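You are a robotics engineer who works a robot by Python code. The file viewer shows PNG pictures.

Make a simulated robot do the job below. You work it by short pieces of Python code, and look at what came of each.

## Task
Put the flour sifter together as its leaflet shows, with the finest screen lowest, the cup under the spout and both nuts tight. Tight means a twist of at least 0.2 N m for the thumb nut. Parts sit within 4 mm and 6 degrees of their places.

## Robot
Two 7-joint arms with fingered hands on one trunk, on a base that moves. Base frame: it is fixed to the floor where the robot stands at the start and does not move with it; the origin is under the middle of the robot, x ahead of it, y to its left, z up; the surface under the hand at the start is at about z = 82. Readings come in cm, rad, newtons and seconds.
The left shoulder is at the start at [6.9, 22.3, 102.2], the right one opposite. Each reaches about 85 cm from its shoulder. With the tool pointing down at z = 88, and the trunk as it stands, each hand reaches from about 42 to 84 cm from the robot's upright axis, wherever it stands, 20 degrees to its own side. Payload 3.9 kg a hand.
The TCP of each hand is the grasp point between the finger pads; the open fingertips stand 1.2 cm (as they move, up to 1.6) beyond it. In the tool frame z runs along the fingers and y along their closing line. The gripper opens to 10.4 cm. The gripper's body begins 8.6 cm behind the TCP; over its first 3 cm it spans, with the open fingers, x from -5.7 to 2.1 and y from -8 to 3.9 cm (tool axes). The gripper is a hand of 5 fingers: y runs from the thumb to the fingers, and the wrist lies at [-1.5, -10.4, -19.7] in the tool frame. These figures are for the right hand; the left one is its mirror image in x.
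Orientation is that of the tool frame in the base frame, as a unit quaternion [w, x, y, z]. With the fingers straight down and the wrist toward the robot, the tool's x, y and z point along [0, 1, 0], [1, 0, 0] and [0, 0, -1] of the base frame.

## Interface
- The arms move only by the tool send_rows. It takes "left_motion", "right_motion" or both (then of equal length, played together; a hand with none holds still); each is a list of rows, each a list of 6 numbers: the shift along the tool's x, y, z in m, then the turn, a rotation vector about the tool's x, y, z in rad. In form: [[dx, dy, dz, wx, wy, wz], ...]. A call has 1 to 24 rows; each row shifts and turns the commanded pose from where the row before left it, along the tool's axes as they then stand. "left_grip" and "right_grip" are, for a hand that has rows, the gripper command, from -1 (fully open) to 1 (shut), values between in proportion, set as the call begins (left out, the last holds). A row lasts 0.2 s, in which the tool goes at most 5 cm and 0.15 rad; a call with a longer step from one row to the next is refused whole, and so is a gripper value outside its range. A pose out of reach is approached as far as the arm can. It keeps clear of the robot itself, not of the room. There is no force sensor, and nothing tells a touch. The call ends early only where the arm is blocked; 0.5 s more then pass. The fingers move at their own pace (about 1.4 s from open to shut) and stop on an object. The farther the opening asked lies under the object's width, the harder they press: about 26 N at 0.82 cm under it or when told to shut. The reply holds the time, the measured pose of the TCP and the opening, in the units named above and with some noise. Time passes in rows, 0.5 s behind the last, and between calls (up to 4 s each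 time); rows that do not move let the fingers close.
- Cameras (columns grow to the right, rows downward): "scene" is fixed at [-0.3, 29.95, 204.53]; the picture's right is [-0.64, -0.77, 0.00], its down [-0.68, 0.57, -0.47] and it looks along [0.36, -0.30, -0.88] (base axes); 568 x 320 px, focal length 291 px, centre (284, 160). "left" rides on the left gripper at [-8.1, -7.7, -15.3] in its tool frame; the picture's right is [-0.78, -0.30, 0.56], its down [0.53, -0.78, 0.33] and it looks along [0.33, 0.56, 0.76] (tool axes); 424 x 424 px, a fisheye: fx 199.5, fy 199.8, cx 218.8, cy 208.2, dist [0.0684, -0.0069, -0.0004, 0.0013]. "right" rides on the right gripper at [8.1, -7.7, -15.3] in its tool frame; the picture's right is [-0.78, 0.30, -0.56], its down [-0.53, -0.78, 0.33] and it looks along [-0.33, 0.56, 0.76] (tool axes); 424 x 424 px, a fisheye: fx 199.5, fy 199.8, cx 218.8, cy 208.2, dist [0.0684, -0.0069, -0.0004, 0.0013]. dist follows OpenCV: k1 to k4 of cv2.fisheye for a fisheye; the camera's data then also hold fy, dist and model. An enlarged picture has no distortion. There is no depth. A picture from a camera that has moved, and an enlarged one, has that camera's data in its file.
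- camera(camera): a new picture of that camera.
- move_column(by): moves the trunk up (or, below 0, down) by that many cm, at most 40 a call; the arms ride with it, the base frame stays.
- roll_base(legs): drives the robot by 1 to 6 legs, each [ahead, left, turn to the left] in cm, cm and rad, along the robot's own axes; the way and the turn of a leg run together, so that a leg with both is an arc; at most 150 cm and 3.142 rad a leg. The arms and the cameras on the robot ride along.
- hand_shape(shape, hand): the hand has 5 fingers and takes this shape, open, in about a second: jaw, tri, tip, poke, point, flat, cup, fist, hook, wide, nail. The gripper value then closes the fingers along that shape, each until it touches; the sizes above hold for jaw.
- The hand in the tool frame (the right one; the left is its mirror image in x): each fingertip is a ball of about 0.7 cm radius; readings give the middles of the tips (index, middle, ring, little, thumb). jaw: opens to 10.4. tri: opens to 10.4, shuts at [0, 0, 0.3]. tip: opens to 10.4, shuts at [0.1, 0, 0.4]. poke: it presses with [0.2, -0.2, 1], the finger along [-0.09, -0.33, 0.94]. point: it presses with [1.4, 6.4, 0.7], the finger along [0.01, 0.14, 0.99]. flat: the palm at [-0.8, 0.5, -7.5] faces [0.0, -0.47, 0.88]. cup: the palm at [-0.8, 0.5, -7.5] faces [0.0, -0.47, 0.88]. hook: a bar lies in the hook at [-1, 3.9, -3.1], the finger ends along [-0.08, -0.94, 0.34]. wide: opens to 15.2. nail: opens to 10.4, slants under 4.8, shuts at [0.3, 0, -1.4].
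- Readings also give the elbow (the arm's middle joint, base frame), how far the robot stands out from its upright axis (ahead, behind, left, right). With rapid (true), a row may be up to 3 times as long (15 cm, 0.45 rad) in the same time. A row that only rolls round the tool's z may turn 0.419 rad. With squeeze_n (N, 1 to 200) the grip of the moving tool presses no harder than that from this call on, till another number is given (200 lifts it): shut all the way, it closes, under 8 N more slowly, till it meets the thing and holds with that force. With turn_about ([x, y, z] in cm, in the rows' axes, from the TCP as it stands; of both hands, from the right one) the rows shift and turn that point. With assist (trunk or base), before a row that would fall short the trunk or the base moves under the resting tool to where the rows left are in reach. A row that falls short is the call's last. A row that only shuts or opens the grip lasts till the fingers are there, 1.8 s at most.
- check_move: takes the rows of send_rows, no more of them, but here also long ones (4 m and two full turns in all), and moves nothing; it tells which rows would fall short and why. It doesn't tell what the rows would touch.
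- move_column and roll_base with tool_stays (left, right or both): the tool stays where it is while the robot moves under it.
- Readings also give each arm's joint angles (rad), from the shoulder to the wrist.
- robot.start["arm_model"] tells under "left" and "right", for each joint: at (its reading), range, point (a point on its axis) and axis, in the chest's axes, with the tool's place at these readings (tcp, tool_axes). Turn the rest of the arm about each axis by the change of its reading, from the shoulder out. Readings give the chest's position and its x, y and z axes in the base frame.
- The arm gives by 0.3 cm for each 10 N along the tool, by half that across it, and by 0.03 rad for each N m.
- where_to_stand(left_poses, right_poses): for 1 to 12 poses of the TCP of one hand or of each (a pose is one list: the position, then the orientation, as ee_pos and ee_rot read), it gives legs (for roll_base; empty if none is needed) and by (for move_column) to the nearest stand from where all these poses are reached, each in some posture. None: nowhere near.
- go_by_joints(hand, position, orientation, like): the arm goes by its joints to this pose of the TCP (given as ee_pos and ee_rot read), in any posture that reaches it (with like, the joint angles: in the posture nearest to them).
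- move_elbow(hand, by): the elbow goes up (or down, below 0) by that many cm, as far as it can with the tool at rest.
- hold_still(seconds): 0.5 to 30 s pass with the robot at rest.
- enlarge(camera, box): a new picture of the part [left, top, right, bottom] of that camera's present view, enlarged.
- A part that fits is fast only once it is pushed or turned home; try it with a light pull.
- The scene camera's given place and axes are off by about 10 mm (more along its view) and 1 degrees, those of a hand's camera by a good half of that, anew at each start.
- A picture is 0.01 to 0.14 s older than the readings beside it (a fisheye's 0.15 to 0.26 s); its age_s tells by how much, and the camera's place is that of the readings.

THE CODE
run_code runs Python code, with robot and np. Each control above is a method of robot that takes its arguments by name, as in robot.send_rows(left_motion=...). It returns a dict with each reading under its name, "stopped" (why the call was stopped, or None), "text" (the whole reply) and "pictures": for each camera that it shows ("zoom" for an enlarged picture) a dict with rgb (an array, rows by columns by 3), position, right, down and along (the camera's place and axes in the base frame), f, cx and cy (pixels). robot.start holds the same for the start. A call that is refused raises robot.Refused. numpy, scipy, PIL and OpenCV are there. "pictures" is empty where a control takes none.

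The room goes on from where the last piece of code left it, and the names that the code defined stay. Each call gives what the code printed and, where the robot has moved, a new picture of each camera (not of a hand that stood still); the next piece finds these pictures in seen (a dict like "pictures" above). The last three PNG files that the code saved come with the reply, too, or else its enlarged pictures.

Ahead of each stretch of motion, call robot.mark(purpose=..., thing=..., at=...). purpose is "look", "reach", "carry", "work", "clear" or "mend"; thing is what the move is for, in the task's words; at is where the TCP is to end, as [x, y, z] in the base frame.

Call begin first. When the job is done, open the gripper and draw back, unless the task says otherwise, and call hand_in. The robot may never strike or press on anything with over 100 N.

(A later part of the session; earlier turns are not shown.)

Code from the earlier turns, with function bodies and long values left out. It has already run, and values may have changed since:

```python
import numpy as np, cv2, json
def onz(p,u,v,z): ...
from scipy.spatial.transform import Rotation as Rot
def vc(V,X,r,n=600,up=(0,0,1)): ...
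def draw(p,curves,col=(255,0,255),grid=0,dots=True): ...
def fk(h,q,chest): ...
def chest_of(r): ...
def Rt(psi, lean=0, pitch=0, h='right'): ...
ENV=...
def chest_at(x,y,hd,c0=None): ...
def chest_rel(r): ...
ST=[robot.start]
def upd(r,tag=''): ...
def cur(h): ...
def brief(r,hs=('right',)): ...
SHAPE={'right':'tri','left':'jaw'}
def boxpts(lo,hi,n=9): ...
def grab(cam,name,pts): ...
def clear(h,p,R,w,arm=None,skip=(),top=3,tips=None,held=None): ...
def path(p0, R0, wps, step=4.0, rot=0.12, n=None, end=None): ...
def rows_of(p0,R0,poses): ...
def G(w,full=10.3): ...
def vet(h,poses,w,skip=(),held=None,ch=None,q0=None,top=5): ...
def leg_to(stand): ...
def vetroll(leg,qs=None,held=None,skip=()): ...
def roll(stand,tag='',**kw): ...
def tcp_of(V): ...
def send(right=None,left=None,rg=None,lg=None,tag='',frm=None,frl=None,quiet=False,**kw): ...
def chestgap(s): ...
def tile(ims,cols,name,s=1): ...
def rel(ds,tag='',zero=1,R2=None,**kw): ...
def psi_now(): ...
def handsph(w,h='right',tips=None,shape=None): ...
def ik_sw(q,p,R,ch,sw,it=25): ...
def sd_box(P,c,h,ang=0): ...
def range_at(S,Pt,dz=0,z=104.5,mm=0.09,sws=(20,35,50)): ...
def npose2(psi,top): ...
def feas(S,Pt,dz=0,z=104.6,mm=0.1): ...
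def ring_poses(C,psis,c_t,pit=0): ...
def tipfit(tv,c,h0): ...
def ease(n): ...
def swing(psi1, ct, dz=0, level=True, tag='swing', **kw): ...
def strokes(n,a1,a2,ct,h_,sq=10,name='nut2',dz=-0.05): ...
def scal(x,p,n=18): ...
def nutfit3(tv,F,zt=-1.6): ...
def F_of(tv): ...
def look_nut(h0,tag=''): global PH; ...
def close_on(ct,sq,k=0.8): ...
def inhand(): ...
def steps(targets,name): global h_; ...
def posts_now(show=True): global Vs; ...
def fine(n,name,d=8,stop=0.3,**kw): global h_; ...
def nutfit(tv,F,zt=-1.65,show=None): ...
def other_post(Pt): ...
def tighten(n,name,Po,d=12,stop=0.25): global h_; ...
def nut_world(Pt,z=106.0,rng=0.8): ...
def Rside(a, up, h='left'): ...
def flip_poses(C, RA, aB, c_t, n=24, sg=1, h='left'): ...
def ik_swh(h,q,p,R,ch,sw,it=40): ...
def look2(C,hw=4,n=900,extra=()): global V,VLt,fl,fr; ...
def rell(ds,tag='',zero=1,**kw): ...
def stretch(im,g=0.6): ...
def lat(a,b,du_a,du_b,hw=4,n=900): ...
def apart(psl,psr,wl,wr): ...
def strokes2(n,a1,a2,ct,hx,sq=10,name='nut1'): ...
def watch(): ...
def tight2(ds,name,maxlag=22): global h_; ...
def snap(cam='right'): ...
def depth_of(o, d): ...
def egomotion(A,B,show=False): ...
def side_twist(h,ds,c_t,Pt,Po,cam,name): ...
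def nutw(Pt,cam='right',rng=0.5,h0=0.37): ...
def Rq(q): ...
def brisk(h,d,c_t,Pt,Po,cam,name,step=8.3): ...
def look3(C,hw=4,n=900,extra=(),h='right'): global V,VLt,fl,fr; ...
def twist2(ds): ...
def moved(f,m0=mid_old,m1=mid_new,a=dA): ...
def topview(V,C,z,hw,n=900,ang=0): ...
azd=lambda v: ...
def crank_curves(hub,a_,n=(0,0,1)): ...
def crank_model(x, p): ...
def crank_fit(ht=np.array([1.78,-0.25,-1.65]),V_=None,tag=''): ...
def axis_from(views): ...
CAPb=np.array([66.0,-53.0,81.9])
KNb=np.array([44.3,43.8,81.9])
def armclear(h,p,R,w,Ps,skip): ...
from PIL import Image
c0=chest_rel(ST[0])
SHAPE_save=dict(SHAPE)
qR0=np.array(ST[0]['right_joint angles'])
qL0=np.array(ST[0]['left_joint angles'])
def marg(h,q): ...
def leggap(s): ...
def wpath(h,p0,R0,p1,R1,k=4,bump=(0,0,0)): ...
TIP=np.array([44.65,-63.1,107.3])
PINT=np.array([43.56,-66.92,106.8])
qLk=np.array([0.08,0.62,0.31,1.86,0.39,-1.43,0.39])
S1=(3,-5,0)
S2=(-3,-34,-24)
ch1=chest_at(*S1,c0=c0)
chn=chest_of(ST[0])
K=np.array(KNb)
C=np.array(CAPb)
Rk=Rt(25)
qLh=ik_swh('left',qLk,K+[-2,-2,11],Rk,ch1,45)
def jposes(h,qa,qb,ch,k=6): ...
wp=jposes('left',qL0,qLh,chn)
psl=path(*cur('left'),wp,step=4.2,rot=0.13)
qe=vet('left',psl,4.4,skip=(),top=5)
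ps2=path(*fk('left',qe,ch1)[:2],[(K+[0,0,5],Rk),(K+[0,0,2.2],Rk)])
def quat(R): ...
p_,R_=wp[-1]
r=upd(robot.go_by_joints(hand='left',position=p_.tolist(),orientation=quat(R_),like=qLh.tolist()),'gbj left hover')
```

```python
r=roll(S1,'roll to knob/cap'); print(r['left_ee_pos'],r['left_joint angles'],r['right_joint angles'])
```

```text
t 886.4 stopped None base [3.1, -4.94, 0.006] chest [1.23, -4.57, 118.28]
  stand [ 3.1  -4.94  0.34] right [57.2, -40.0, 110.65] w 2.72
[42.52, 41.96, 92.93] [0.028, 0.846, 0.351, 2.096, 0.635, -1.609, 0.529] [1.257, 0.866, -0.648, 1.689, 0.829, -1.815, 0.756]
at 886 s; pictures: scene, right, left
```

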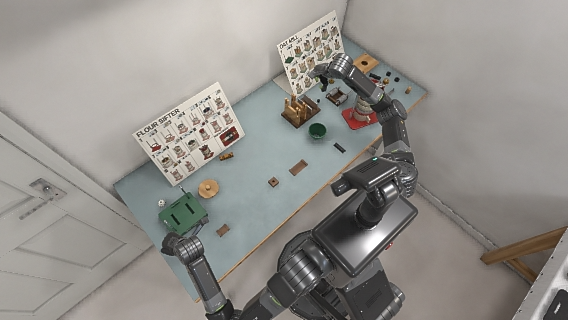

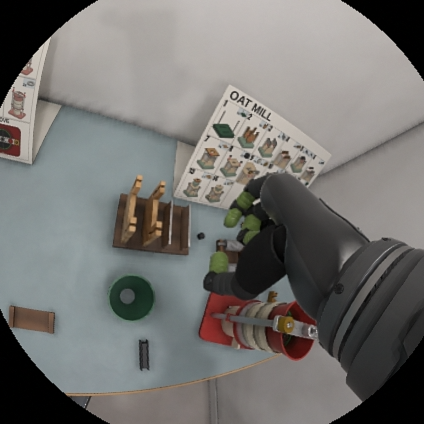

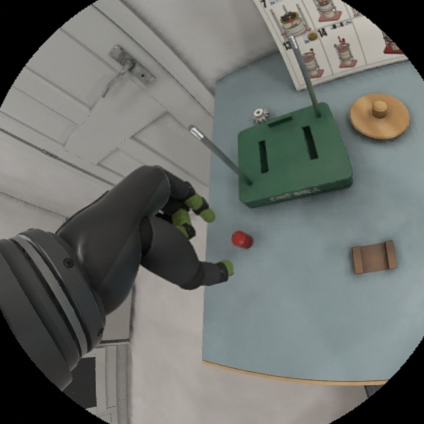

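```python
VK1=grab('left','lk1',boxpts(K-[4,4,1],K+[4,4,4],4)); VC1=grab('right','rc1',boxpts(C-[6,8,1],C+[6,8,5],4))
ak=vc(VK1,K+[0,0,1.5],3,900); ac=vc(VC1,C+[0,0,0.7],6,900)
def ring(c,r,z,n=48): t=np.linspace(0,2*np.pi,n,endpoint=False); return np.c_[c[0]+r*np.cos(t),c[1]+r*np.sin(t),np.full(n,z)]
tile([draw(ak,[ring(K,1.08,81.9),ring(K,1.08,84.5),ring(K,0.7,84.9)],col=(0,255,0),grid=50),draw(ac,[ring(C,0.78,81.9,24),ring(C,0.6,83.35,24)],grid=50)],2,'a.png')
```

```text
at 886 s; pictures: a.png
```

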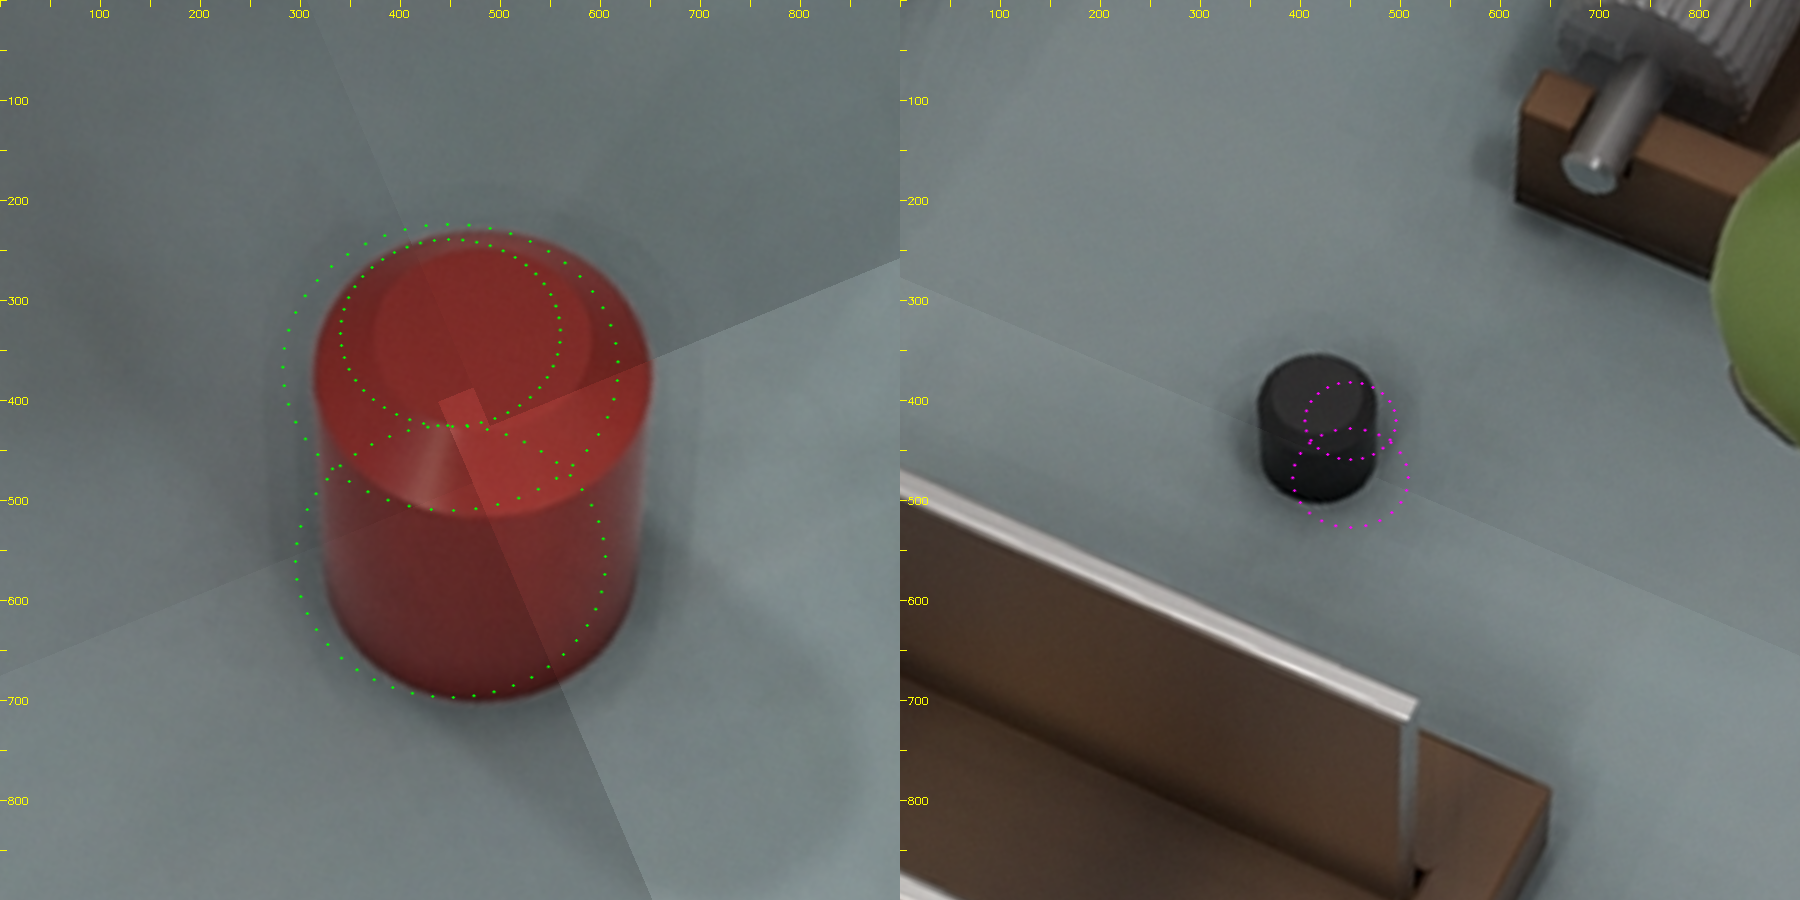

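```python
K=onz(ak,481,567,81.9); print('knob',K,onz(ak,482,339,84.9))
C=onz(ac,418,453,81.9); print('cap',C,onz(ac,418,394,83.35))
SHAPE['right']='tip'
chn=chest_of(ST[0]); qR0=np.array(ST[0]['right_joint angles'])
for psi,sw,hz in [(-30,22,9),(-25,22,9),(-25,15,9),(-22,22,7)]:
    Rc=Rt(psi); qh=ik_swh('right',qR0,C+[0,0,hz],Rc,chn,sw); print(psi,sw,hz,np.round(qh,2),round(marg('right',qh),2))
    worst={}
    for t in np.linspace(0,1,15):
        q=qR0+(qh-qR0)*t; p,R,Ps,_=fk('right',q,chn)
        for d,k,n_ in clear('right',p,R,10.4,Ps,skip=(),top=6):
            if k not in worst or d<worst[k][0]: worst[k]=(d,k,n_,round(t,2))
    print('   ',sorted(worst.values())[:6])
    vet('right',path(C+[0,0,hz],Rc,[(C+[0,0,1.05],Rc)],step=2),3.0,skip=('cap','table'),q0=qh,top=7)
SHAPE.update(SHAPE_save)
```

```text
knob [44.47087996 43.65196882 81.9       ] [44.46324541 43.66529306 84.9       ]
cap [ 66.56570608 -53.11658735  81.9       ] [ 66.5701055  -53.14467004  83.35      ]
-30 22 9 [ 0.92  0.51 -0.08  1.03  0.21 -1.32  0.31] 0.69
    [(2.7, 'metal', 'thumb', np.float64(1.0)), (3.2, 'nutL', 'fore', np.float64(1.0)), (4.1, 'bar', 'fore', np.float64(1.0)), (4.5, 'postL', 'fore', np.float64(1.0)), (6.0, 'hopper', 'fore', np.float64(1.0)), (6.5, 'rack', 'thumb', np.float64(1.0))]
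  rows 6 margin 0.71 (row 0 j6) dq 0.05 q [0.84, 0.48, -0.08, 0.9, 0.2, -1.12, 0.32] sw 23 elb [28.0, -42.0, 100.0] [(1.4, 'rolls', 'little', 5), (1.5, 'metal', 'thumb', 5), (1.5, 'rack', 'thumb', 5), (2.5, 'wood', 'cam', 5), (3.0, 'nutL', 'fore', 1), (3.4, 'bar', 'fore', 2), (4.4, 'postL', 'fore', 0)]
-25 22 9 [ 0.91  0.52 -0.07  1.02  0.28 -1.3   0.21] 0.71
    [(2.5, 'nutL', 'fore', np.float64(1.0)), (3.1, 'metal', 'thumb', np.float64(1.0)), (3.4, 'bar', 'fore', np.float64(1.0)), (3.7, 'postL', 'fore', np.float64(1.0)), (5.2, 'hopper', 'fore', np.float64(1.0)), (6.5, 'rack', 'thumb', np.float64(1.0))]
  rows 6 margin 0.73 (row 0 j6) dq 0.05 q [0.84, 0.49, -0.07, 0.9, 0.26, -1.1, 0.21] sw 23 elb [27.0, -42.0, 100.0] [(1.4, 'rolls', 'little', 5), (1.7, 'rack', 'thumb', 5), (1.8, 'metal', 'thumb', 5), (2.2, 'nutL', 'fore', 1), (2.7, 'bar', 'fore', 2), (2.7, 'wood', 'cam', 5), (3.6, 'postL', 'fore', 1)]
-25 15 9 [ 0.91  0.47  0.04  1.02  0.19 -1.31  0.14] 0.7
    [(2.8, 'nutL', 'fore', np.float64(1.0)), (3.1, 'metal', 'thumb', np.float64(1.0)), (3.7, 'bar', 'fore', np.float64(1.0)), (4.1, 'postL', 'fore', np.float64(1.0)), (5.6, 'hopper', 'fore', np.float64(1.0)), (6.5, 'rack', 'thumb', np.float64(1.0))]
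  rows 6 margin 0.71 (row 0 j6) dq 0.05 q [0.84, 0.44, 0.05, 0.9, 0.18, -1.11, 0.15] sw 16 elb [28.0, -41.0, 99.0] [(1.4, 'rolls', 'little', 5), (1.7, 'rack', 'thumb', 5), (1.8, 'metal', 'thumb', 5), (2.7, 'nutL', 'fore', 0), (2.7, 'wood', 'cam', 5), (3.1, 'bar', 'fore', 2), (4.0, 'postL', 'fore', 1)]
-22 22 7 [ 0.89  0.52 -0.05  0.99  0.31 -1.24  0.14] 0.77
    [(1.8, 'nutL', 'fore', np.float64(1.0)), (2.4, 'metal', 'thumb', np.float64(1.0)), (2.5, 'bar', 'fore', np.float64(1.0)), (3.2, 'postL', 'fore', np.float64(1.0)), (4.6, 'rack', 'thumb', np.float64(1.0)), (4.8, 'hopper', 'fore', np.float64(1.0))]
  rows 5 margin 0.78 (row 0 j6) dq 0.05 q [0.84, 0.49, -0.05, 0.89, 0.3, -1.09, 0.13] sw 23 elb [27.0, -42.0, 100.0] [(1.5, 'rolls', 'little', 4), (1.8, 'nutL', 'fore', 0), (1.8, 'rack', 'thumb', 4), (2.0, 'metal', 'thumb', 4), (2.3, 'bar', 'fore', 1), (2.8, 'wood', 'cam', 4), (3.2, 'postL', 'fore', 0)]
at 886 s; pictures: none, as the robot has not moved
```

```python
robot.mark(purpose='reach',thing='cap',at=(C+[0,0,1.05]).tolist())
r=upd(robot.hand_shape(shape='tip',hand='right'),'shape tip'); SHAPE['right']='tip'; SHAPE_save=dict(SHAPE)
Rc=Rt(-30); qh=ik_swh('right',qR0,C+[0,0,11],Rc,chn,22)
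r=upd(robot.go_by_joints(hand='right',position=(C+[0,0,11]).tolist(),orientation=quat(Rc),like=qh.tolist()),'gbj right hover'); brief(r,['right']); print(r['stopped'],np.round(qh,2))
```

```text
t 889.6 stopped None base [3.1, -4.95, 0.006] chest [1.19, -4.69, 118.37]
  right [66.59, -53.08, 92.86] [-0.001, 0.867, 0.499, -0.001] w 9.26 q [0.95, 0.52, -0.09, 1.06, 0.22, -1.37, 0.31] elb [29.07, -42.95, 102.13] sw 22
None [ 0.95  0.52 -0.08  1.04  0.22 -1.36  0.3 ]
at 890 s; pictures: scene, right
```

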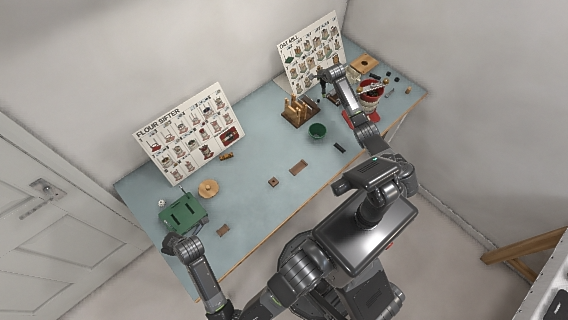

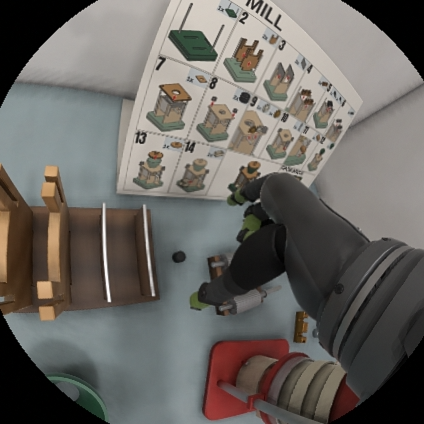

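```python
VC2=grab('right','rc2',boxpts(C-[9,12,1],C+[9,16,10],5))
ac2=vc(VC2,C+[0,0,0.7],3,900)
tv=topview(VC2,C,81.9,12,900)
tile([draw(ac2,[ring(C,0.78,81.9,24),ring(C,0.6,83.35,24)],grid=50),tv],2,'a.png')
r=robot.enlarge(camera='scene',box=[310,55,410,145]); Image.fromarray(r['pictures']['zoom']['rgb']).resize((900,810),Image.LANCZOS).save('z.png')
print(cur('right')[0],ST[0]['right_fingertips'])
```

```text
[ 66.59 -53.08  92.86] [[-0.02, 5.91, 0.24], [-0.85, -0.44, -4.76], [-2.43, -0.72, -5.67], [-3.62, -0.8, -6.23], [0.06, -6.0, 0.11]]
at 894 s; pictures: a.png, z.png
```

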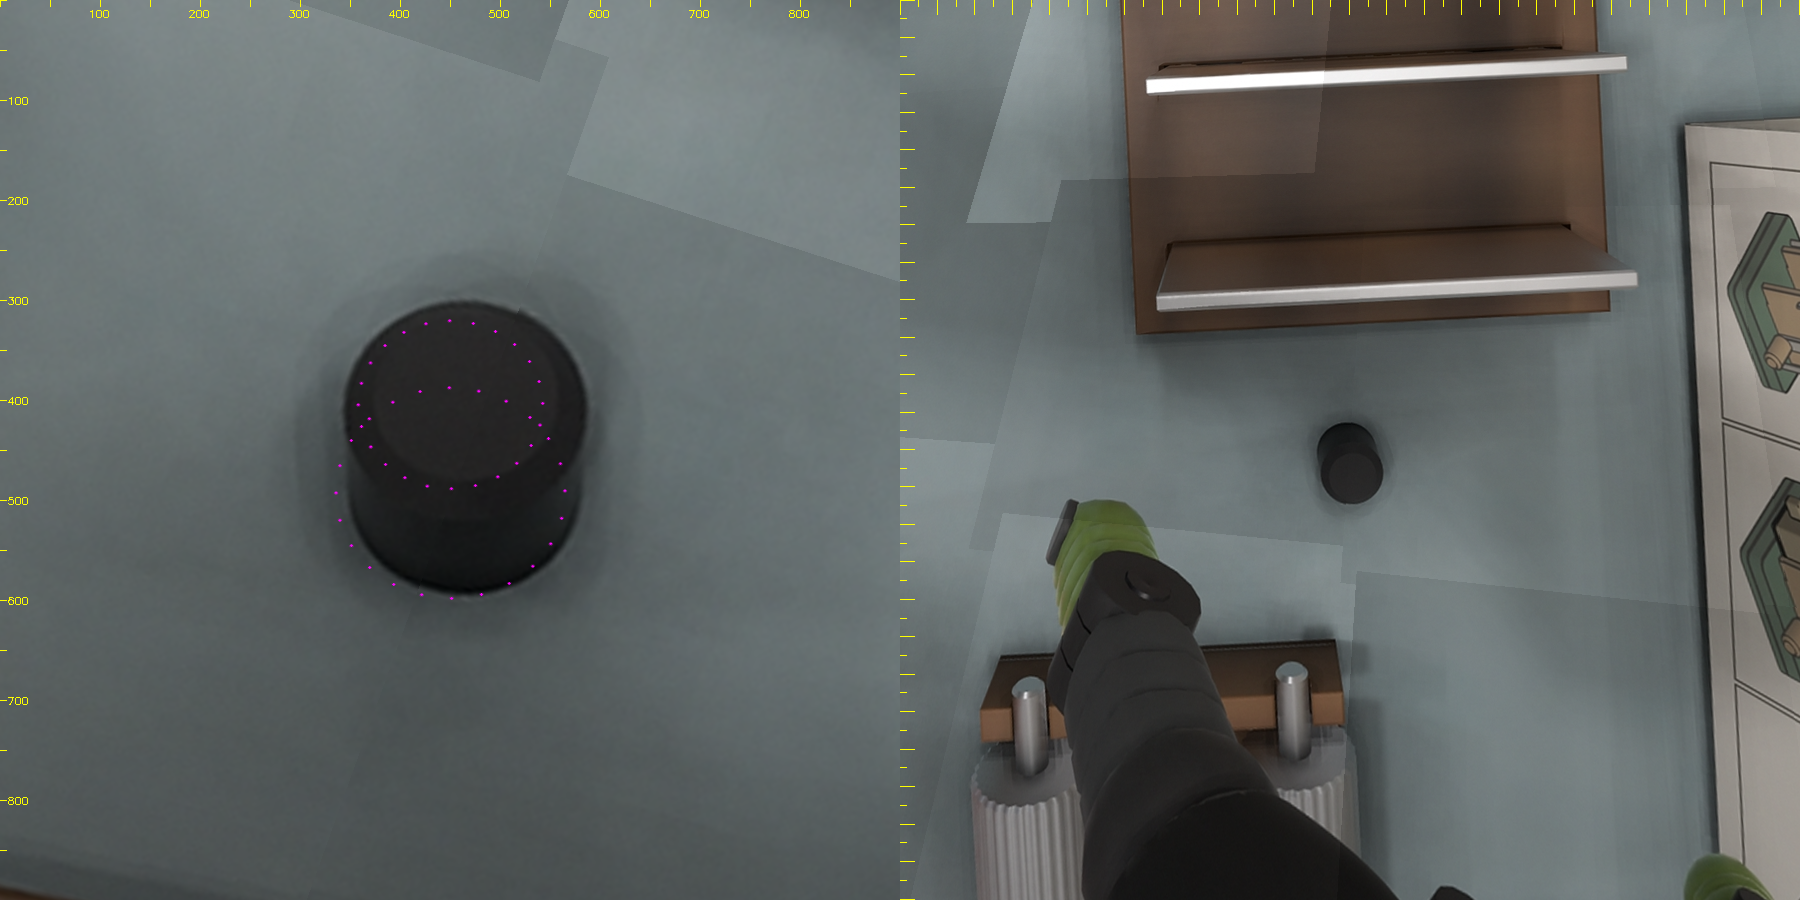

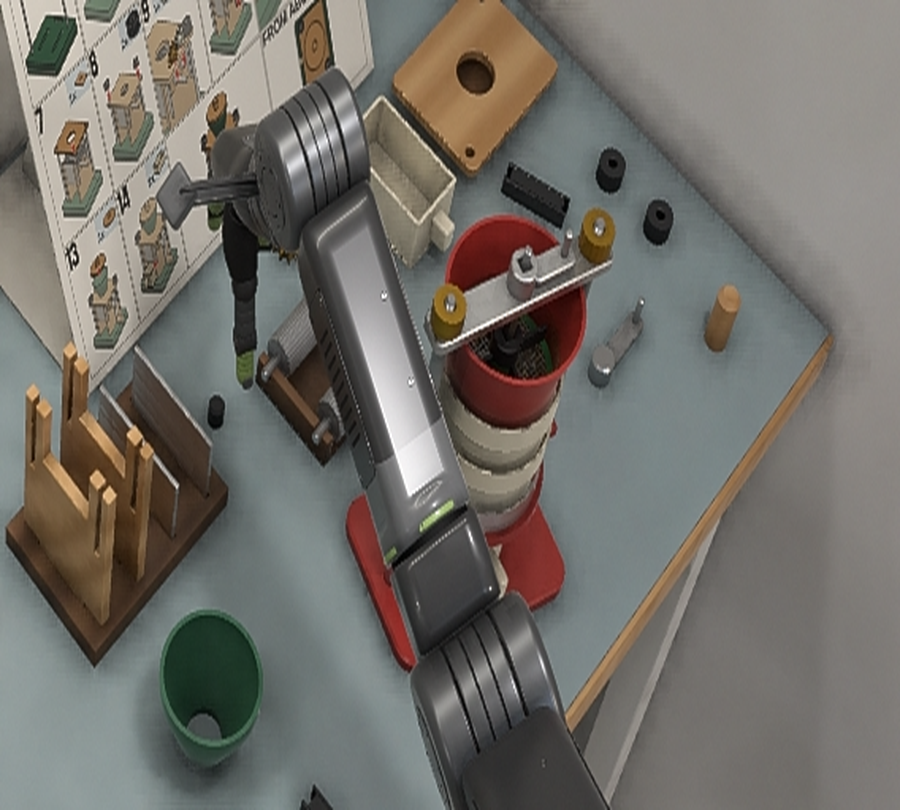

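```python
C=onz(ac2,465,489,81.9); print(C,onz(ac2,465,396,83.35))
gc=C+[0,0,1.3]-Rc@[0.05,-0.08,0]; gk=K+[0,0,2.2]-Rk@[-0.03,-0.08,0]
pR,RR_=cur('right'); pL,RL_=cur('left')
ts=np.array([0.02,0.08,0.2,0.36,0.54,0.7,0.84,0.94,0.99,1,1])
psr=[(pR+(gc-pR)*t,Rc) for t in ts]
psl=path(pL,RL_,[(gk+[0,0,4.5],Rk),(gk,Rk)],n=10); psl+=psl[-1:]
for i,(p,R) in enumerate(psr):
    w=max(3.0,10.4-1.45*i); print(i,round(w,1),np.round(p[2],1),clear('right',p,R,w,None,skip=('cap','table'),top=2))
vet('left',psl,4.0,skip=('knob','table'))
r=send(right=psr,left=psl,rg=G(3.0),lg=G(4.0),tag='descend both')
print(r['right_fingertips'],r['left_fingertips'])
```

```text
[ 66.47112888 -53.15933305  81.9       ] [ 66.48455347 -53.19321288  83.35      ]
0 10.4 92.7 [(4.2, 'metal', 'thumb'), (7.1, 'nutL', 'wrist')]
1 9.0 92.1 [(3.8, 'metal', 'thumb'), (6.8, 'nutL', 'wrist')]
2 7.5 90.9 [(3.2, 'metal', 'thumb'), (6.3, 'nutL', 'wrist')]
3 6.1 89.4 [(2.8, 'metal', 'thumb'), (5.2, 'rack', 'thumb')]
4 4.6 87.6 [(2.8, 'metal', 'thumb'), (3.7, 'rack', 'thumb')]
5 3.2 86.1 [(2.7, 'metal', 'thumb'), (2.7, 'rack', 'thumb')]
6 3.0 84.7 [(2.0, 'rack', 'thumb'), (2.1, 'metal', 'thumb')]
7 3.0 83.8 [(1.8, 'metal', 'thumb'), (1.8, 'rack', 'thumb')]
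8 3.0 83.3 [(1.7, 'rack', 'thumb'), (1.7, 'rolls', 'little')]
9 3.0 83.2 [(1.6, 'rolls', 'little'), (1.7, 'metal', 'thumb')]
10 3.0 83.2 [(1.6, 'rolls', 'little'), (1.7, 'metal', 'thumb')]
  rows 11 margin 0.41 (row 0 j6) dq 0.04 q [-0.02, 0.76, 0.25, 1.9, 0.51, -1.35, 0.47] sw 46 elb [6.0, 41.0, 95.0] [(1.7, 'oatbase', 'index', 9), (3.6, 'oatp2', 'index', 4), (18.1, 'gear', 'index', 9), (18.2, 'oatp1', 'index', 3), (21.7, 'disc', 'index', 9)]
t 898.7 stopped None base [3.1, -4.95, 0.006] chest [1.19, -4.69, 118.37]
  right [66.59, -53.2, 83.28] [-0.001, 0.867, 0.499, -0.001] w 3.03 q [0.84, 0.48, -0.08, 0.93, 0.2, -1.14, 0.33] elb [27.33, -42.08, 99.34] sw 23
  left [44.38, 43.68, 84.28] [0.0, 0.538, 0.843, 0.001] w 3.95 q [-0.02, 0.76, 0.26, 1.91, 0.52, -1.35, 0.46] elb [5.47, 40.66, 94.54] sw 46
  err right [0.07 0.04 0.08] [ 0.04  0.16 -0.16]
  err left [-0.15 -0.03  0.18] [ 0.1  -0.06 -0.09]
[[-0.03, 2.16, 0.4], [-0.86, -0.43, -4.73], [-2.54, -0.71, -5.46], [-3.61, -0.86, -6.11], [0.05, -2.35, 0.28]] [[-0.01, 2.74, 0.37], [0.93, -0.32, -4.83], [2.48, -0.68, -5.52], [3.59, -0.86, -6.17], [-0.01, -2.73, 0.25]]
at 899 s; pictures: scene, right, left
```

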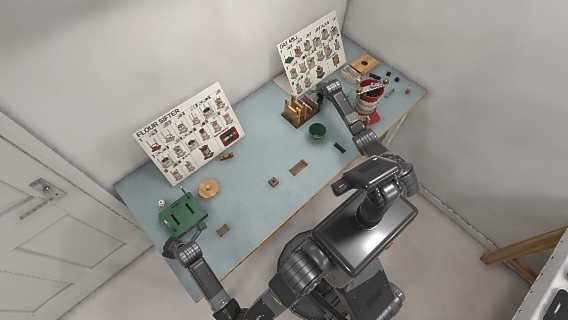

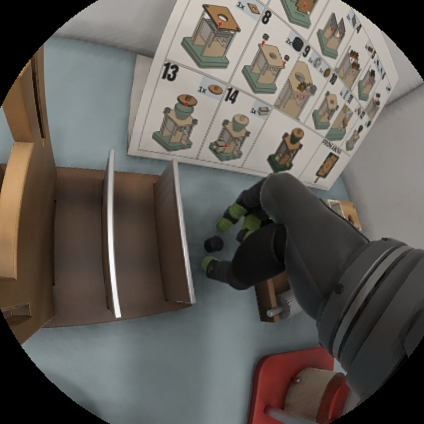

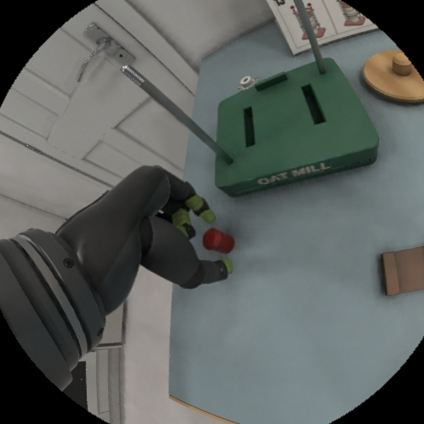

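```python
VC3=grab('right','rc3',boxpts(C-[4,4,1],C+[4,4,4],4)); VK3=grab('left','lk3',boxpts(K-[4,4,1],K+[4,4,4],4))
ac3=vc(VC3,C+[0,0,0.7],3.5,900); ak3=vc(VK3,K+[0,0,1.5],3.5,900)
fr=tcp_of(VC3); fl=tcp_of(VK3)
def tipsw(h,F): return np.array(ST[0][h+'_fingertips'])[[0,4]]@F[1].T+F[0]
tr,tl=tipsw('right',fr),tipsw('left',fl)
def line(a,b,n=25): return np.array([a+(b-a)*t for t in np.linspace(0,1,n)])
tile([draw(ac3,[ring(C,0.78,81.9,24),ring(C,0.6,83.35,24),line(*tr)],grid=50),draw(ak3,[ring(K,1.08,81.9),ring(K,0.7,84.9),line(*tl)],col=(0,255,0),grid=50)],2,'a.png')
print(fr[0],fl[0],tr,tl)
```

```text
[ 66.5583943  -53.26524719  83.34332034] [44.43927851 43.61894621 84.11245522] [[ 68.41185901 -54.37425084  82.94172416]
 [ 64.55018872 -52.04333021  83.0650593 ]] [[46.92734849 44.76696004 83.74344034]
 [41.96861098 42.45778359 83.86145054]]
at 899 s; pictures: a.png
```

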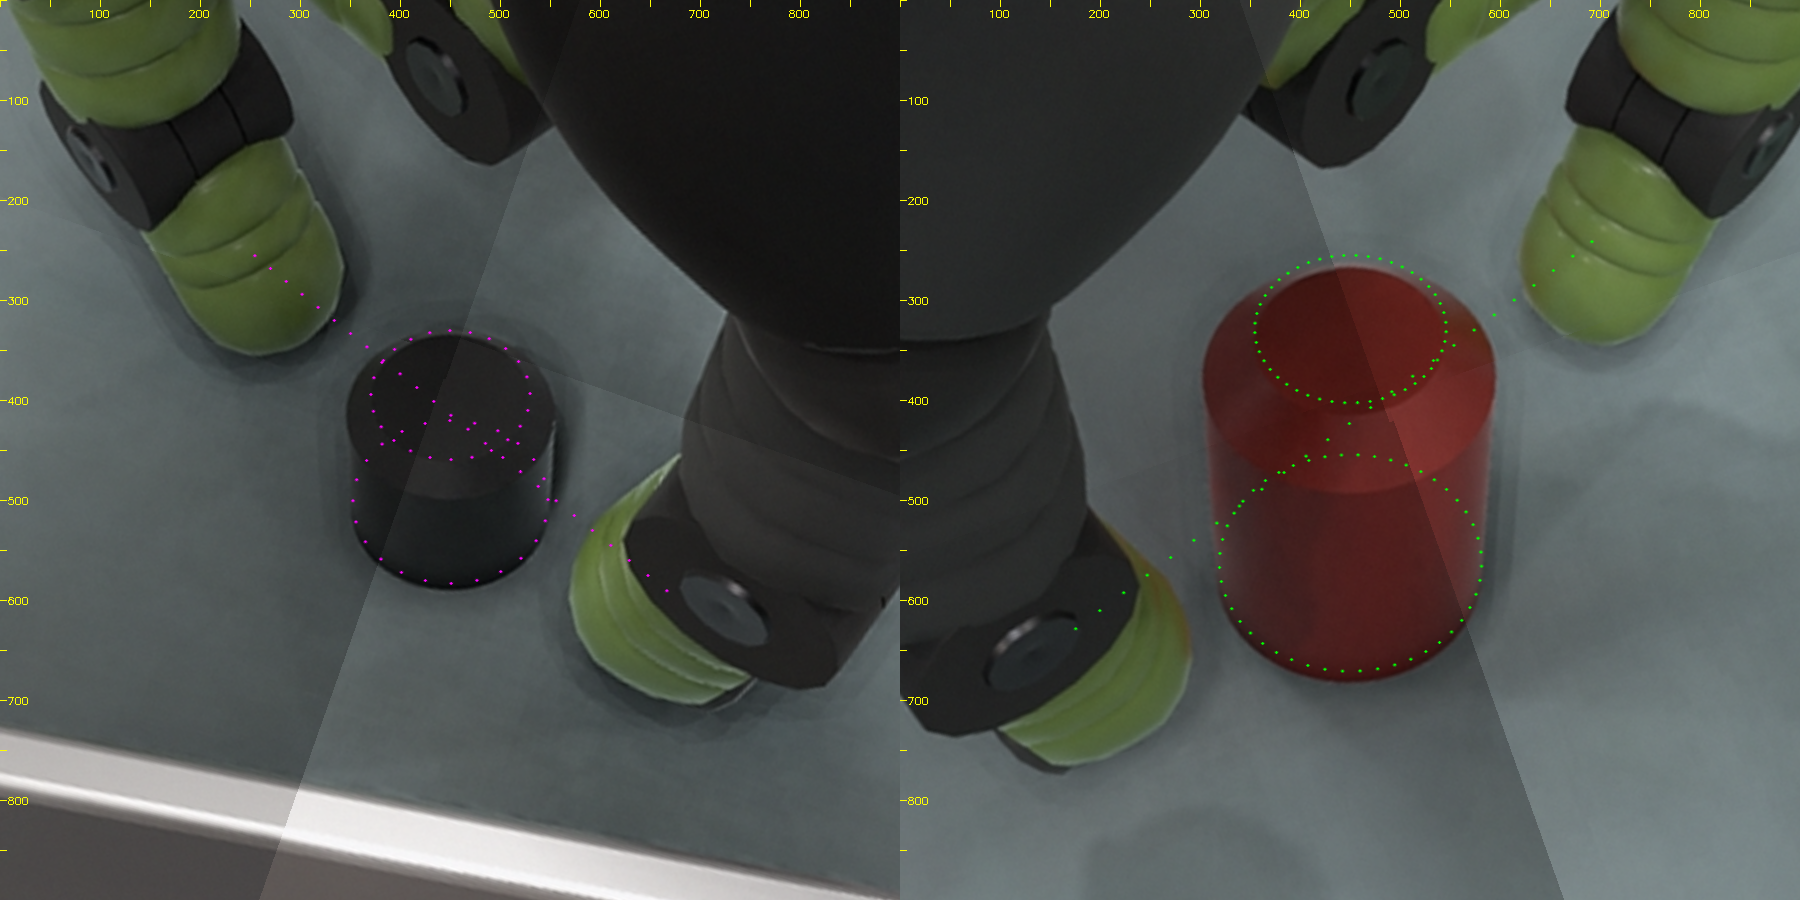

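```python
C=onz(ac3,450,508,81.9); K=onz(ak3,449,567,81.9); print(C,K)
r=rel([[0.0,0.05,-0.18],[0.0,0.09,-0.28]],'cap last mm',zero=0)
r=upd(robot.send_rows(right_motion=[[0]*6],left_motion=[[0]*6],right_grip=1.0,left_grip=1.0,squeeze_n=9),'shut both'); brief(r,['right','left']); print(r['right_fingertips'],r['left_fingertips'])
```

```text
[ 66.45117523 -53.08278379  81.9       ] [44.43768517 43.58121424 81.9       ]
t 899.7 stopped None base [3.1, -4.95, 0.006] chest [1.12, -4.67, 118.37]
  right [66.48, -53.15, 83.17] [0.002, 0.864, 0.503, 0.001] w 3.08 q [0.83, 0.48, -0.08, 0.93, 0.2, -1.13, 0.32] elb [27.51, -42.05, 99.25] sw 23
  err right [-0.11 -0.04  0.17] [-0.18 -0.37  0.57]
[[-0.03, 2.16, 0.4], [-0.86, -0.43, -4.73], [-2.54, -0.71, -5.46], [-3.61, -0.86, -6.11], [0.05, -2.35, 0.28]]
t 901.5 stopped None base [3.1, -4.95, 0.006] chest [1.15, -4.66, 118.37]
  right [66.48, -53.23, 83.27] [0.002, 0.864, 0.503, 0.0] w 1.39 q [0.83, 0.48, -0.08, 0.93, 0.2, -1.13, 0.32] elb [27.51, -42.05, 99.25] sw 23
  left [44.35, 43.69, 84.28] [0.0, 0.538, 0.843, 0.001] w 1.72 q [-0.02, 0.76, 0.26, 1.91, 0.52, -1.35, 0.46] elb [5.47, 40.66, 94.54] sw 46
[[0.1, 1.17, 0.41], [-0.83, -0.32, -5.34], [-2.45, -0.71, -6.06], [-3.62, -0.87, -6.66], [0.01, -1.49, 0.28]] [[-0.11, 1.28, 0.38], [0.96, -0.34, -5.33], [2.48, -0.71, -6.09], [3.56, -0.9, -6.59], [-0.04, -1.79, 0.32]]
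at 901 s; pictures: scene, right, left
```

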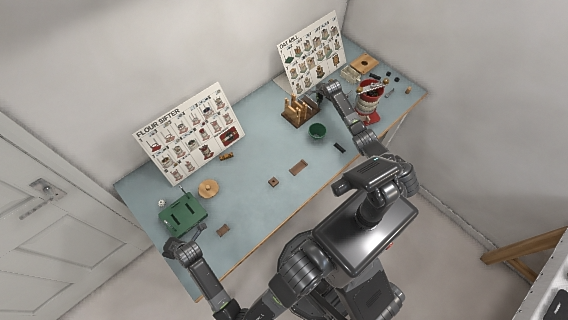

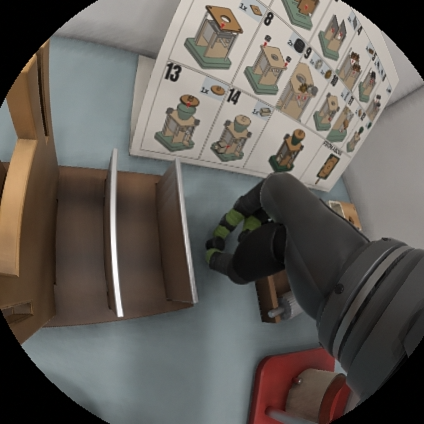

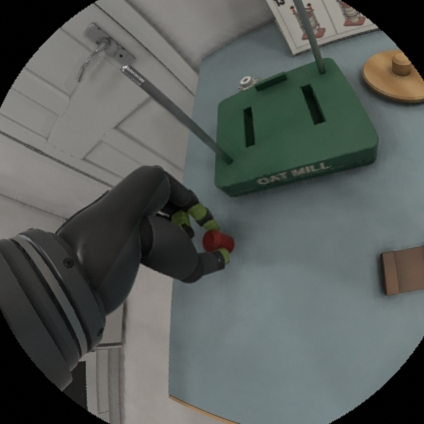

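```python
VC4=grab('right','rc4',boxpts(C-[4,4,1],C+[4,4,4],4)); VK4=grab('left','lk4',boxpts(K-[4,4,1],K+[4,4,4],4))
ac4=vc(VC4,C+[0,0,0.7],2.5,900); ak4=vc(VK4,K+[0,0,1.5],2.5,900)
fr=tcp_of(VC4); fl=tcp_of(VK4); tr,tl=tipsw('right',fr),tipsw('left',fl)
def gam(p,g=0.6): q=dict(p); q['rgb']=(255*(p['rgb']/255.)**g).astype(np.uint8); return q
tile([draw(gam(ac4),[ring(C,0.78,81.9,24),ring(C,0.6,83.35,24),line(*tr)],grid=50),draw(ak4,[ring(K,1.08,81.9),ring(K,0.7,84.9),line(*tl)],col=(0,255,0),grid=50)],2,'a.png')
print(fr[0],fl[0],tr,tl)
```

```text
[ 66.69643886 -53.20422537  83.29205604] [44.40511529 43.63429754 84.11056019] [[ 67.76394023 -53.69750095  82.88693873]
 [ 65.40703288 -52.4599542   83.00553793]] [[45.61199734 44.07524899 83.7312219 ]
 [42.7993658  42.84272774 83.78949036]]
at 901 s; pictures: a.png
```

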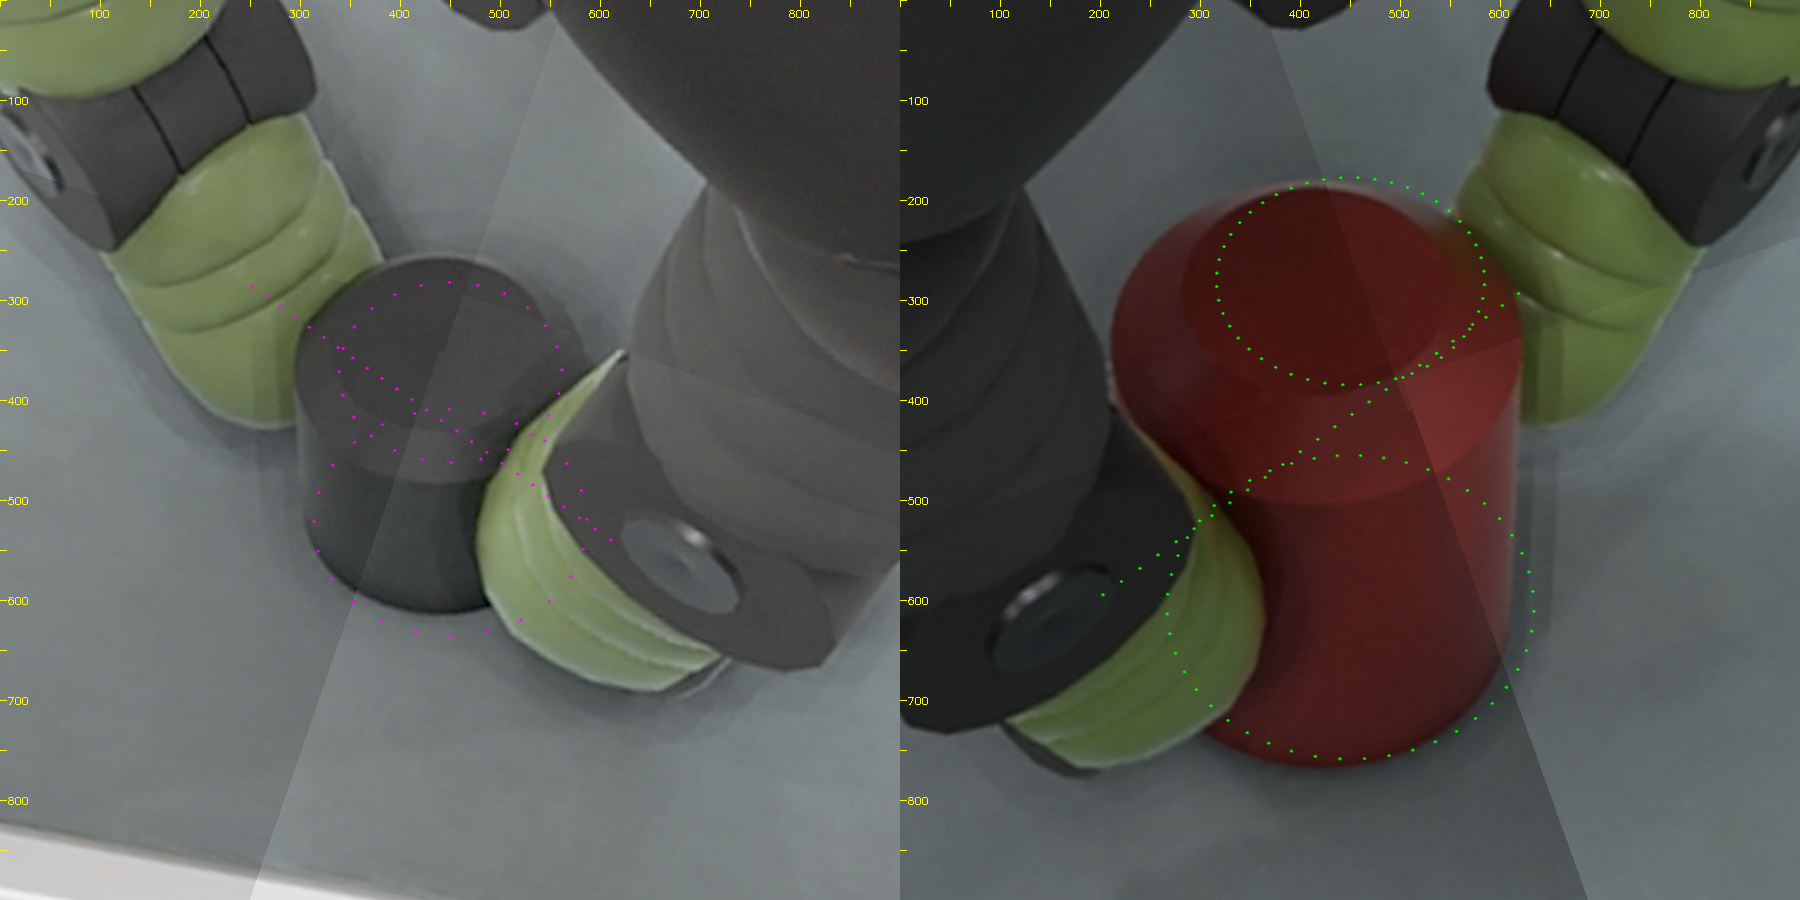

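```python
cb=onz(ac4,440,500,81.9); ct=onz(ac4,438,346,83.35); kb=onz(ak4,426,616,81.9); kt=onz(ak4,417,290,84.9)
CAPH=fr[1].T@(cb-fr[0]); CAPT=fr[1].T@(ct-fr[0]); KNH=fl[1].T@(kb-fl[0]); KNT=fl[1].T@(kt-fl[0]); print(CAPH,CAPT,KNH,KNT)
for k in ('cap','knob'): ENV.pop(k,None)
qR=np.array(ST[0]['right_joint angles']); qL=np.array(ST[0]['left_joint angles']); chn=chest_of(ST[0]); c0=chest_rel(ST[0])
ch2=chest_at(*S2,c0=c0)
# final poses in the S2 stand
for psi in (-10,-20,-30):
  for sw in (50,60,70):
    q=ik_swh('right',qR0,TIP+[0,0,4.5],Rt(psi),ch2,sw); print(psi,sw,np.round(q,2),round(marg('right',q),2),np.round(fk('right',q,chn)[0],1),np.round(fk('right',q,ch2)[2][3],1))
for off,psi in [((0,24,0),-55),((-3,22,0),-55),((-5,22,-2),-60)]:
    q=ik_swh('left',qLk,TIP+off,Rt(psi),ch2,65); print(off,psi,np.round(q,2),round(marg('left',q),2),np.round(fk('left',q,chn)[0],1))
```

```text
[-0.0719926  -0.14175563  1.39161682] [-0.08784649 -0.1126353  -0.0582379 ] [-0.03561462 -0.16371802  2.21043943] [ 0.0026676  -0.17007717 -0.78953699]
-10 50 [ 1.37  0.32 -0.77  1.59  0.83 -1.78  0.62] 0.23 [ 58.5 -11.8 111.8] [ 14.4 -75.6 112.4]
-10 60 [ 1.46  0.4  -0.94  1.59  0.96 -1.68  0.7 ] 0.33 [ 58.5 -11.8 111.8] [ 13.2 -77.5 115.3]
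-10 70 [ 1.58  0.46 -1.11  1.59  1.08 -1.57  0.77] 0.44 [ 58.5 -11.8 111.8] [ 12.  -78.9 118.5]
-20 50 [ 1.37  0.28 -0.78  1.6   0.72 -1.86  0.76] 0.14 [ 58.5 -11.8 111.8] [ 15.2 -74.6 112.4]
-20 60 [ 1.47  0.36 -0.94  1.6   0.86 -1.77  0.86] 0.24 [ 58.5 -11.8 111.8] [ 14.1 -76.6 115.3]
-20 70 [ 1.58  0.42 -1.11  1.6   0.99 -1.67  0.94] 0.34 [ 58.5 -11.8 111.8] [ 12.9 -78.  118.5]
-30 50 [ 1.38  0.24 -0.8   1.58  0.63 -1.95  0.9 ] 0.06 [ 58.5 -11.8 111.8] [ 16.1 -73.4 112.5]
-30 60 [ 1.47  0.32 -0.95  1.58  0.78 -1.87  1.  ] 0.14 [ 58.5 -11.8 111.8] [ 15.1 -75.4 115.3]
-30 70 [ 1.58  0.38 -1.11  1.58  0.92 -1.77  1.09] 0.24 [ 58.5 -11.8 111.8] [ 14.  -76.9 118.5]
(0, 24, 0) -55 [ 1.32  0.8  -0.91  2.04  1.23 -1.52  0.55] 0.48 [ 48.6  10.  107.3]
(-3, 22, 0) -55 [ 1.33  0.73 -0.93  2.1   1.19 -1.57  0.66] 0.42 [ 46.7   7.  107.3]
(-5, 22, -2) -60 [ 1.27  0.75 -0.92  2.16  1.19 -1.53  0.62] 0.36 [ 44.9   6.2 105.3]
at 901 s; pictures: none, as the robot has not moved
```

```python
pR,RR_=cur('right'); pL,RL_=cur('left')
Rp=Rt(-12); hov=TIP+[0,0,7]
psr=path(pR,RR_,[(pR+[0,0,3],RR_),(pR+[-0.3,-0.3,12],RR_),(pR+[-3,-0.5,24],Rt(-25)),(hov+[10,5,0],Rt(-18)),(hov,Rp)],step=3.6)
heldc=np.array([[*CAPH[:2],0.7,1.0]]); heldk=np.array([[*KNH[:2],1.2,1.3],[*KNH[:2],0.2,1.2]])
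qe=vet('right',psr,1.4,skip=('table',),held=heldc,top=7)
print(robot.check_move(right_motion=rows_of(pR,RR_,psr).tolist())['text'])
for sw in (45,60,75):
    q=ik_swh('right',qR0,hov,Rp,chn,sw); print(sw,np.round(q,2),marg('right',q),np.round(fk('right',q,chn)[2][3],1))
# left waiting pose
pw2,Rw2=TIP+[-3,22,1],Rt(-50)
qw=ik_swh('left',qLk,pw2,Rw2,ch2,65); pw1,Rw1=fk('left',qw,chn)[:2]; print(np.round(pw1,1),azd(Rw1[:,1]))
psl=path(pL,RL_,[(pL+[0,0,3],RL_),(pL+[-1,-1.5,12],RL_),(pL+[-2,-12,21],Rt(8)),(pw1,Rw1)],step=3.6)
qel=vet('left',psl,1.7,skip=('table',),held=heldk,top=5)
print(robot.check_move(left_motion=rows_of(pL,RL_,psl).tolist())['text'])
```

```text
rows 16 margin -0.02 (row 15 j6) dq 0.09 q [0.93, 0.93, 0.35, 1.51, 0.68, -2.03, -0.18] sw 13 elb [21.0, -53.0, 108.0] [(2.2, 'metal', 'thumb', 0), (2.4, 'rack', 'thumb', 0), (2.8, 'nutL', 'fore', 2), (2.8, 'rolls', 'little', 0), (3.3, 'bar', 'fore', 1), (3.8, 'wood', 'cam', 0), (4.2, 'postL', 'fore', 2)]
every row is in reach
right fingertips at the last pose, as now bent (base frame): [[45.7, -63.2, 113.5], [44.2, -63.8, 119.2], [43.4, -65.4, 120.0], [43.1, -66.4, 120.5], [43.2, -62.8, 113.7]]
45 [ 0.76  1.3   0.07  1.51  1.16 -1.71  0.08] 0.3001241522392821 [ 12.4 -58.3 113.3]
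60 [ 0.8   1.47 -0.16  1.51  1.35 -1.53  0.13] 0.4768666082060071 [  9.1 -59.3 117.2]
75 [ 0.2   1.65  0.24  1.51  1.53 -1.35  0.16] 0.6612613352398575 [  6.6 -59.3 121.8]
[ 46.7   7.  108.3] -25.656231263447836
  rows 17 margin -0.02 (row 12 j6) dq 0.12 q [1.08, 0.44, -0.54, 2.1, 0.93, -1.97, 0.56] sw 41 elb [32.0, 31.0, 105.0] [(3.3, 'oatbase', 'index', 0), (4.0, 'oatp2', 'index', 0), (17.5, 'oatp1', 'index', 6), (19.1, 'gear', 'index', 0), (22.0, 'disc', 'index', 0)]
every row is in reach
left fingertips at the last pose, as now bent (base frame): [[48.0, 6.4, 107.8], [47.0, 8.0, 113.5], [47.3, 9.6, 114.3], [47.7, 10.7, 114.8], [45.3, 7.8, 107.9]]
at 901 s; pictures: scene
```

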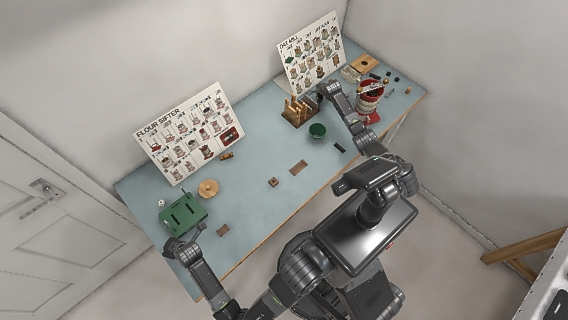

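```python
robot.mark(purpose='carry',thing='cap',at=(TIP+[0,0,0.2]).tolist())
psr=path(pR,RR_,[(pR+[0,0,3],RR_),(pR+[-0.3,-0.3,12],RR_),(pR+[-3,-0.5,24],Rt(-25)),(hov+[10,5,0],Rt(-18)),(hov,Rp)],n=len(psl))
psr=[(pR+[0,0,0.7],RR_)]+psr+psr[-1:]; psl2=[(pL+[0,0,0.7],RL_)]+psl+psl[-1:]
print(np.round([p[2] for p,_ in psr],1),np.round([p[2] for p,_ in psl2],1))
if psr[1][0][2]<psr[0][0][2]+0.3: psr=psr[1:]; psl2=psl2[1:]
r=send(right=psr,left=psl2,frm=(pR,RR_),frl=(pL,RL_),tag='lift both'); print(r['right_fingertips'],r['left_fingertips'])
```

```text
[ 84.   84.4  86.7  89.9  93.   96.1  99.4 102.6 105.6 108.1 110.5 112.7
 114.1 114.3 114.3 114.3 114.3 114.3 114.3] [ 85.   85.5  88.   91.5  94.8  97.6 100.3 102.8 104.6 105.6 106.2 106.8
 107.3 107.7 108.  108.2 108.3 108.3 108.3]
t 906.6 stopped None base [3.1, -4.95, 0.006] chest [1.09, -4.87, 118.32]
  right [44.81, -63.17, 113.77] [-0.001, 0.779, 0.628, 0.001] w 1.38 q [0.82, 1.11, 0.23, 1.53, 0.94, -1.88, -0.01] elb [16.83, -56.68, 109.74] sw 29
  left [46.97, 6.86, 108.39] [0.002, 0.847, 0.532, -0.002] w 1.74 q [1.27, 0.66, -0.8, 2.09, 1.12, -1.72, 0.7] elb [30.55, 36.54, 110.54] sw 58
  err right [ 0.16 -0.07 -0.53] [ 0.16 -0.02 -0.25]
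  err left [ 0.26 -0.13  0.09] [-0.32  0.07 -0.08]
[[0.1, 1.17, 0.41], [-0.83, -0.14, -5.78], [-2.49, -0.44, -6.58], [-3.68, -0.62, -7.09], [0.1, -1.43, 0.26]] [[-0.11, 1.28, 0.38], [0.94, -0.25, -5.94], [2.45, -0.5, -6.5], [3.67, -0.65, -7.05], [-0.12, -1.75, 0.27]]
at 907 s; pictures: scene, right, left
```

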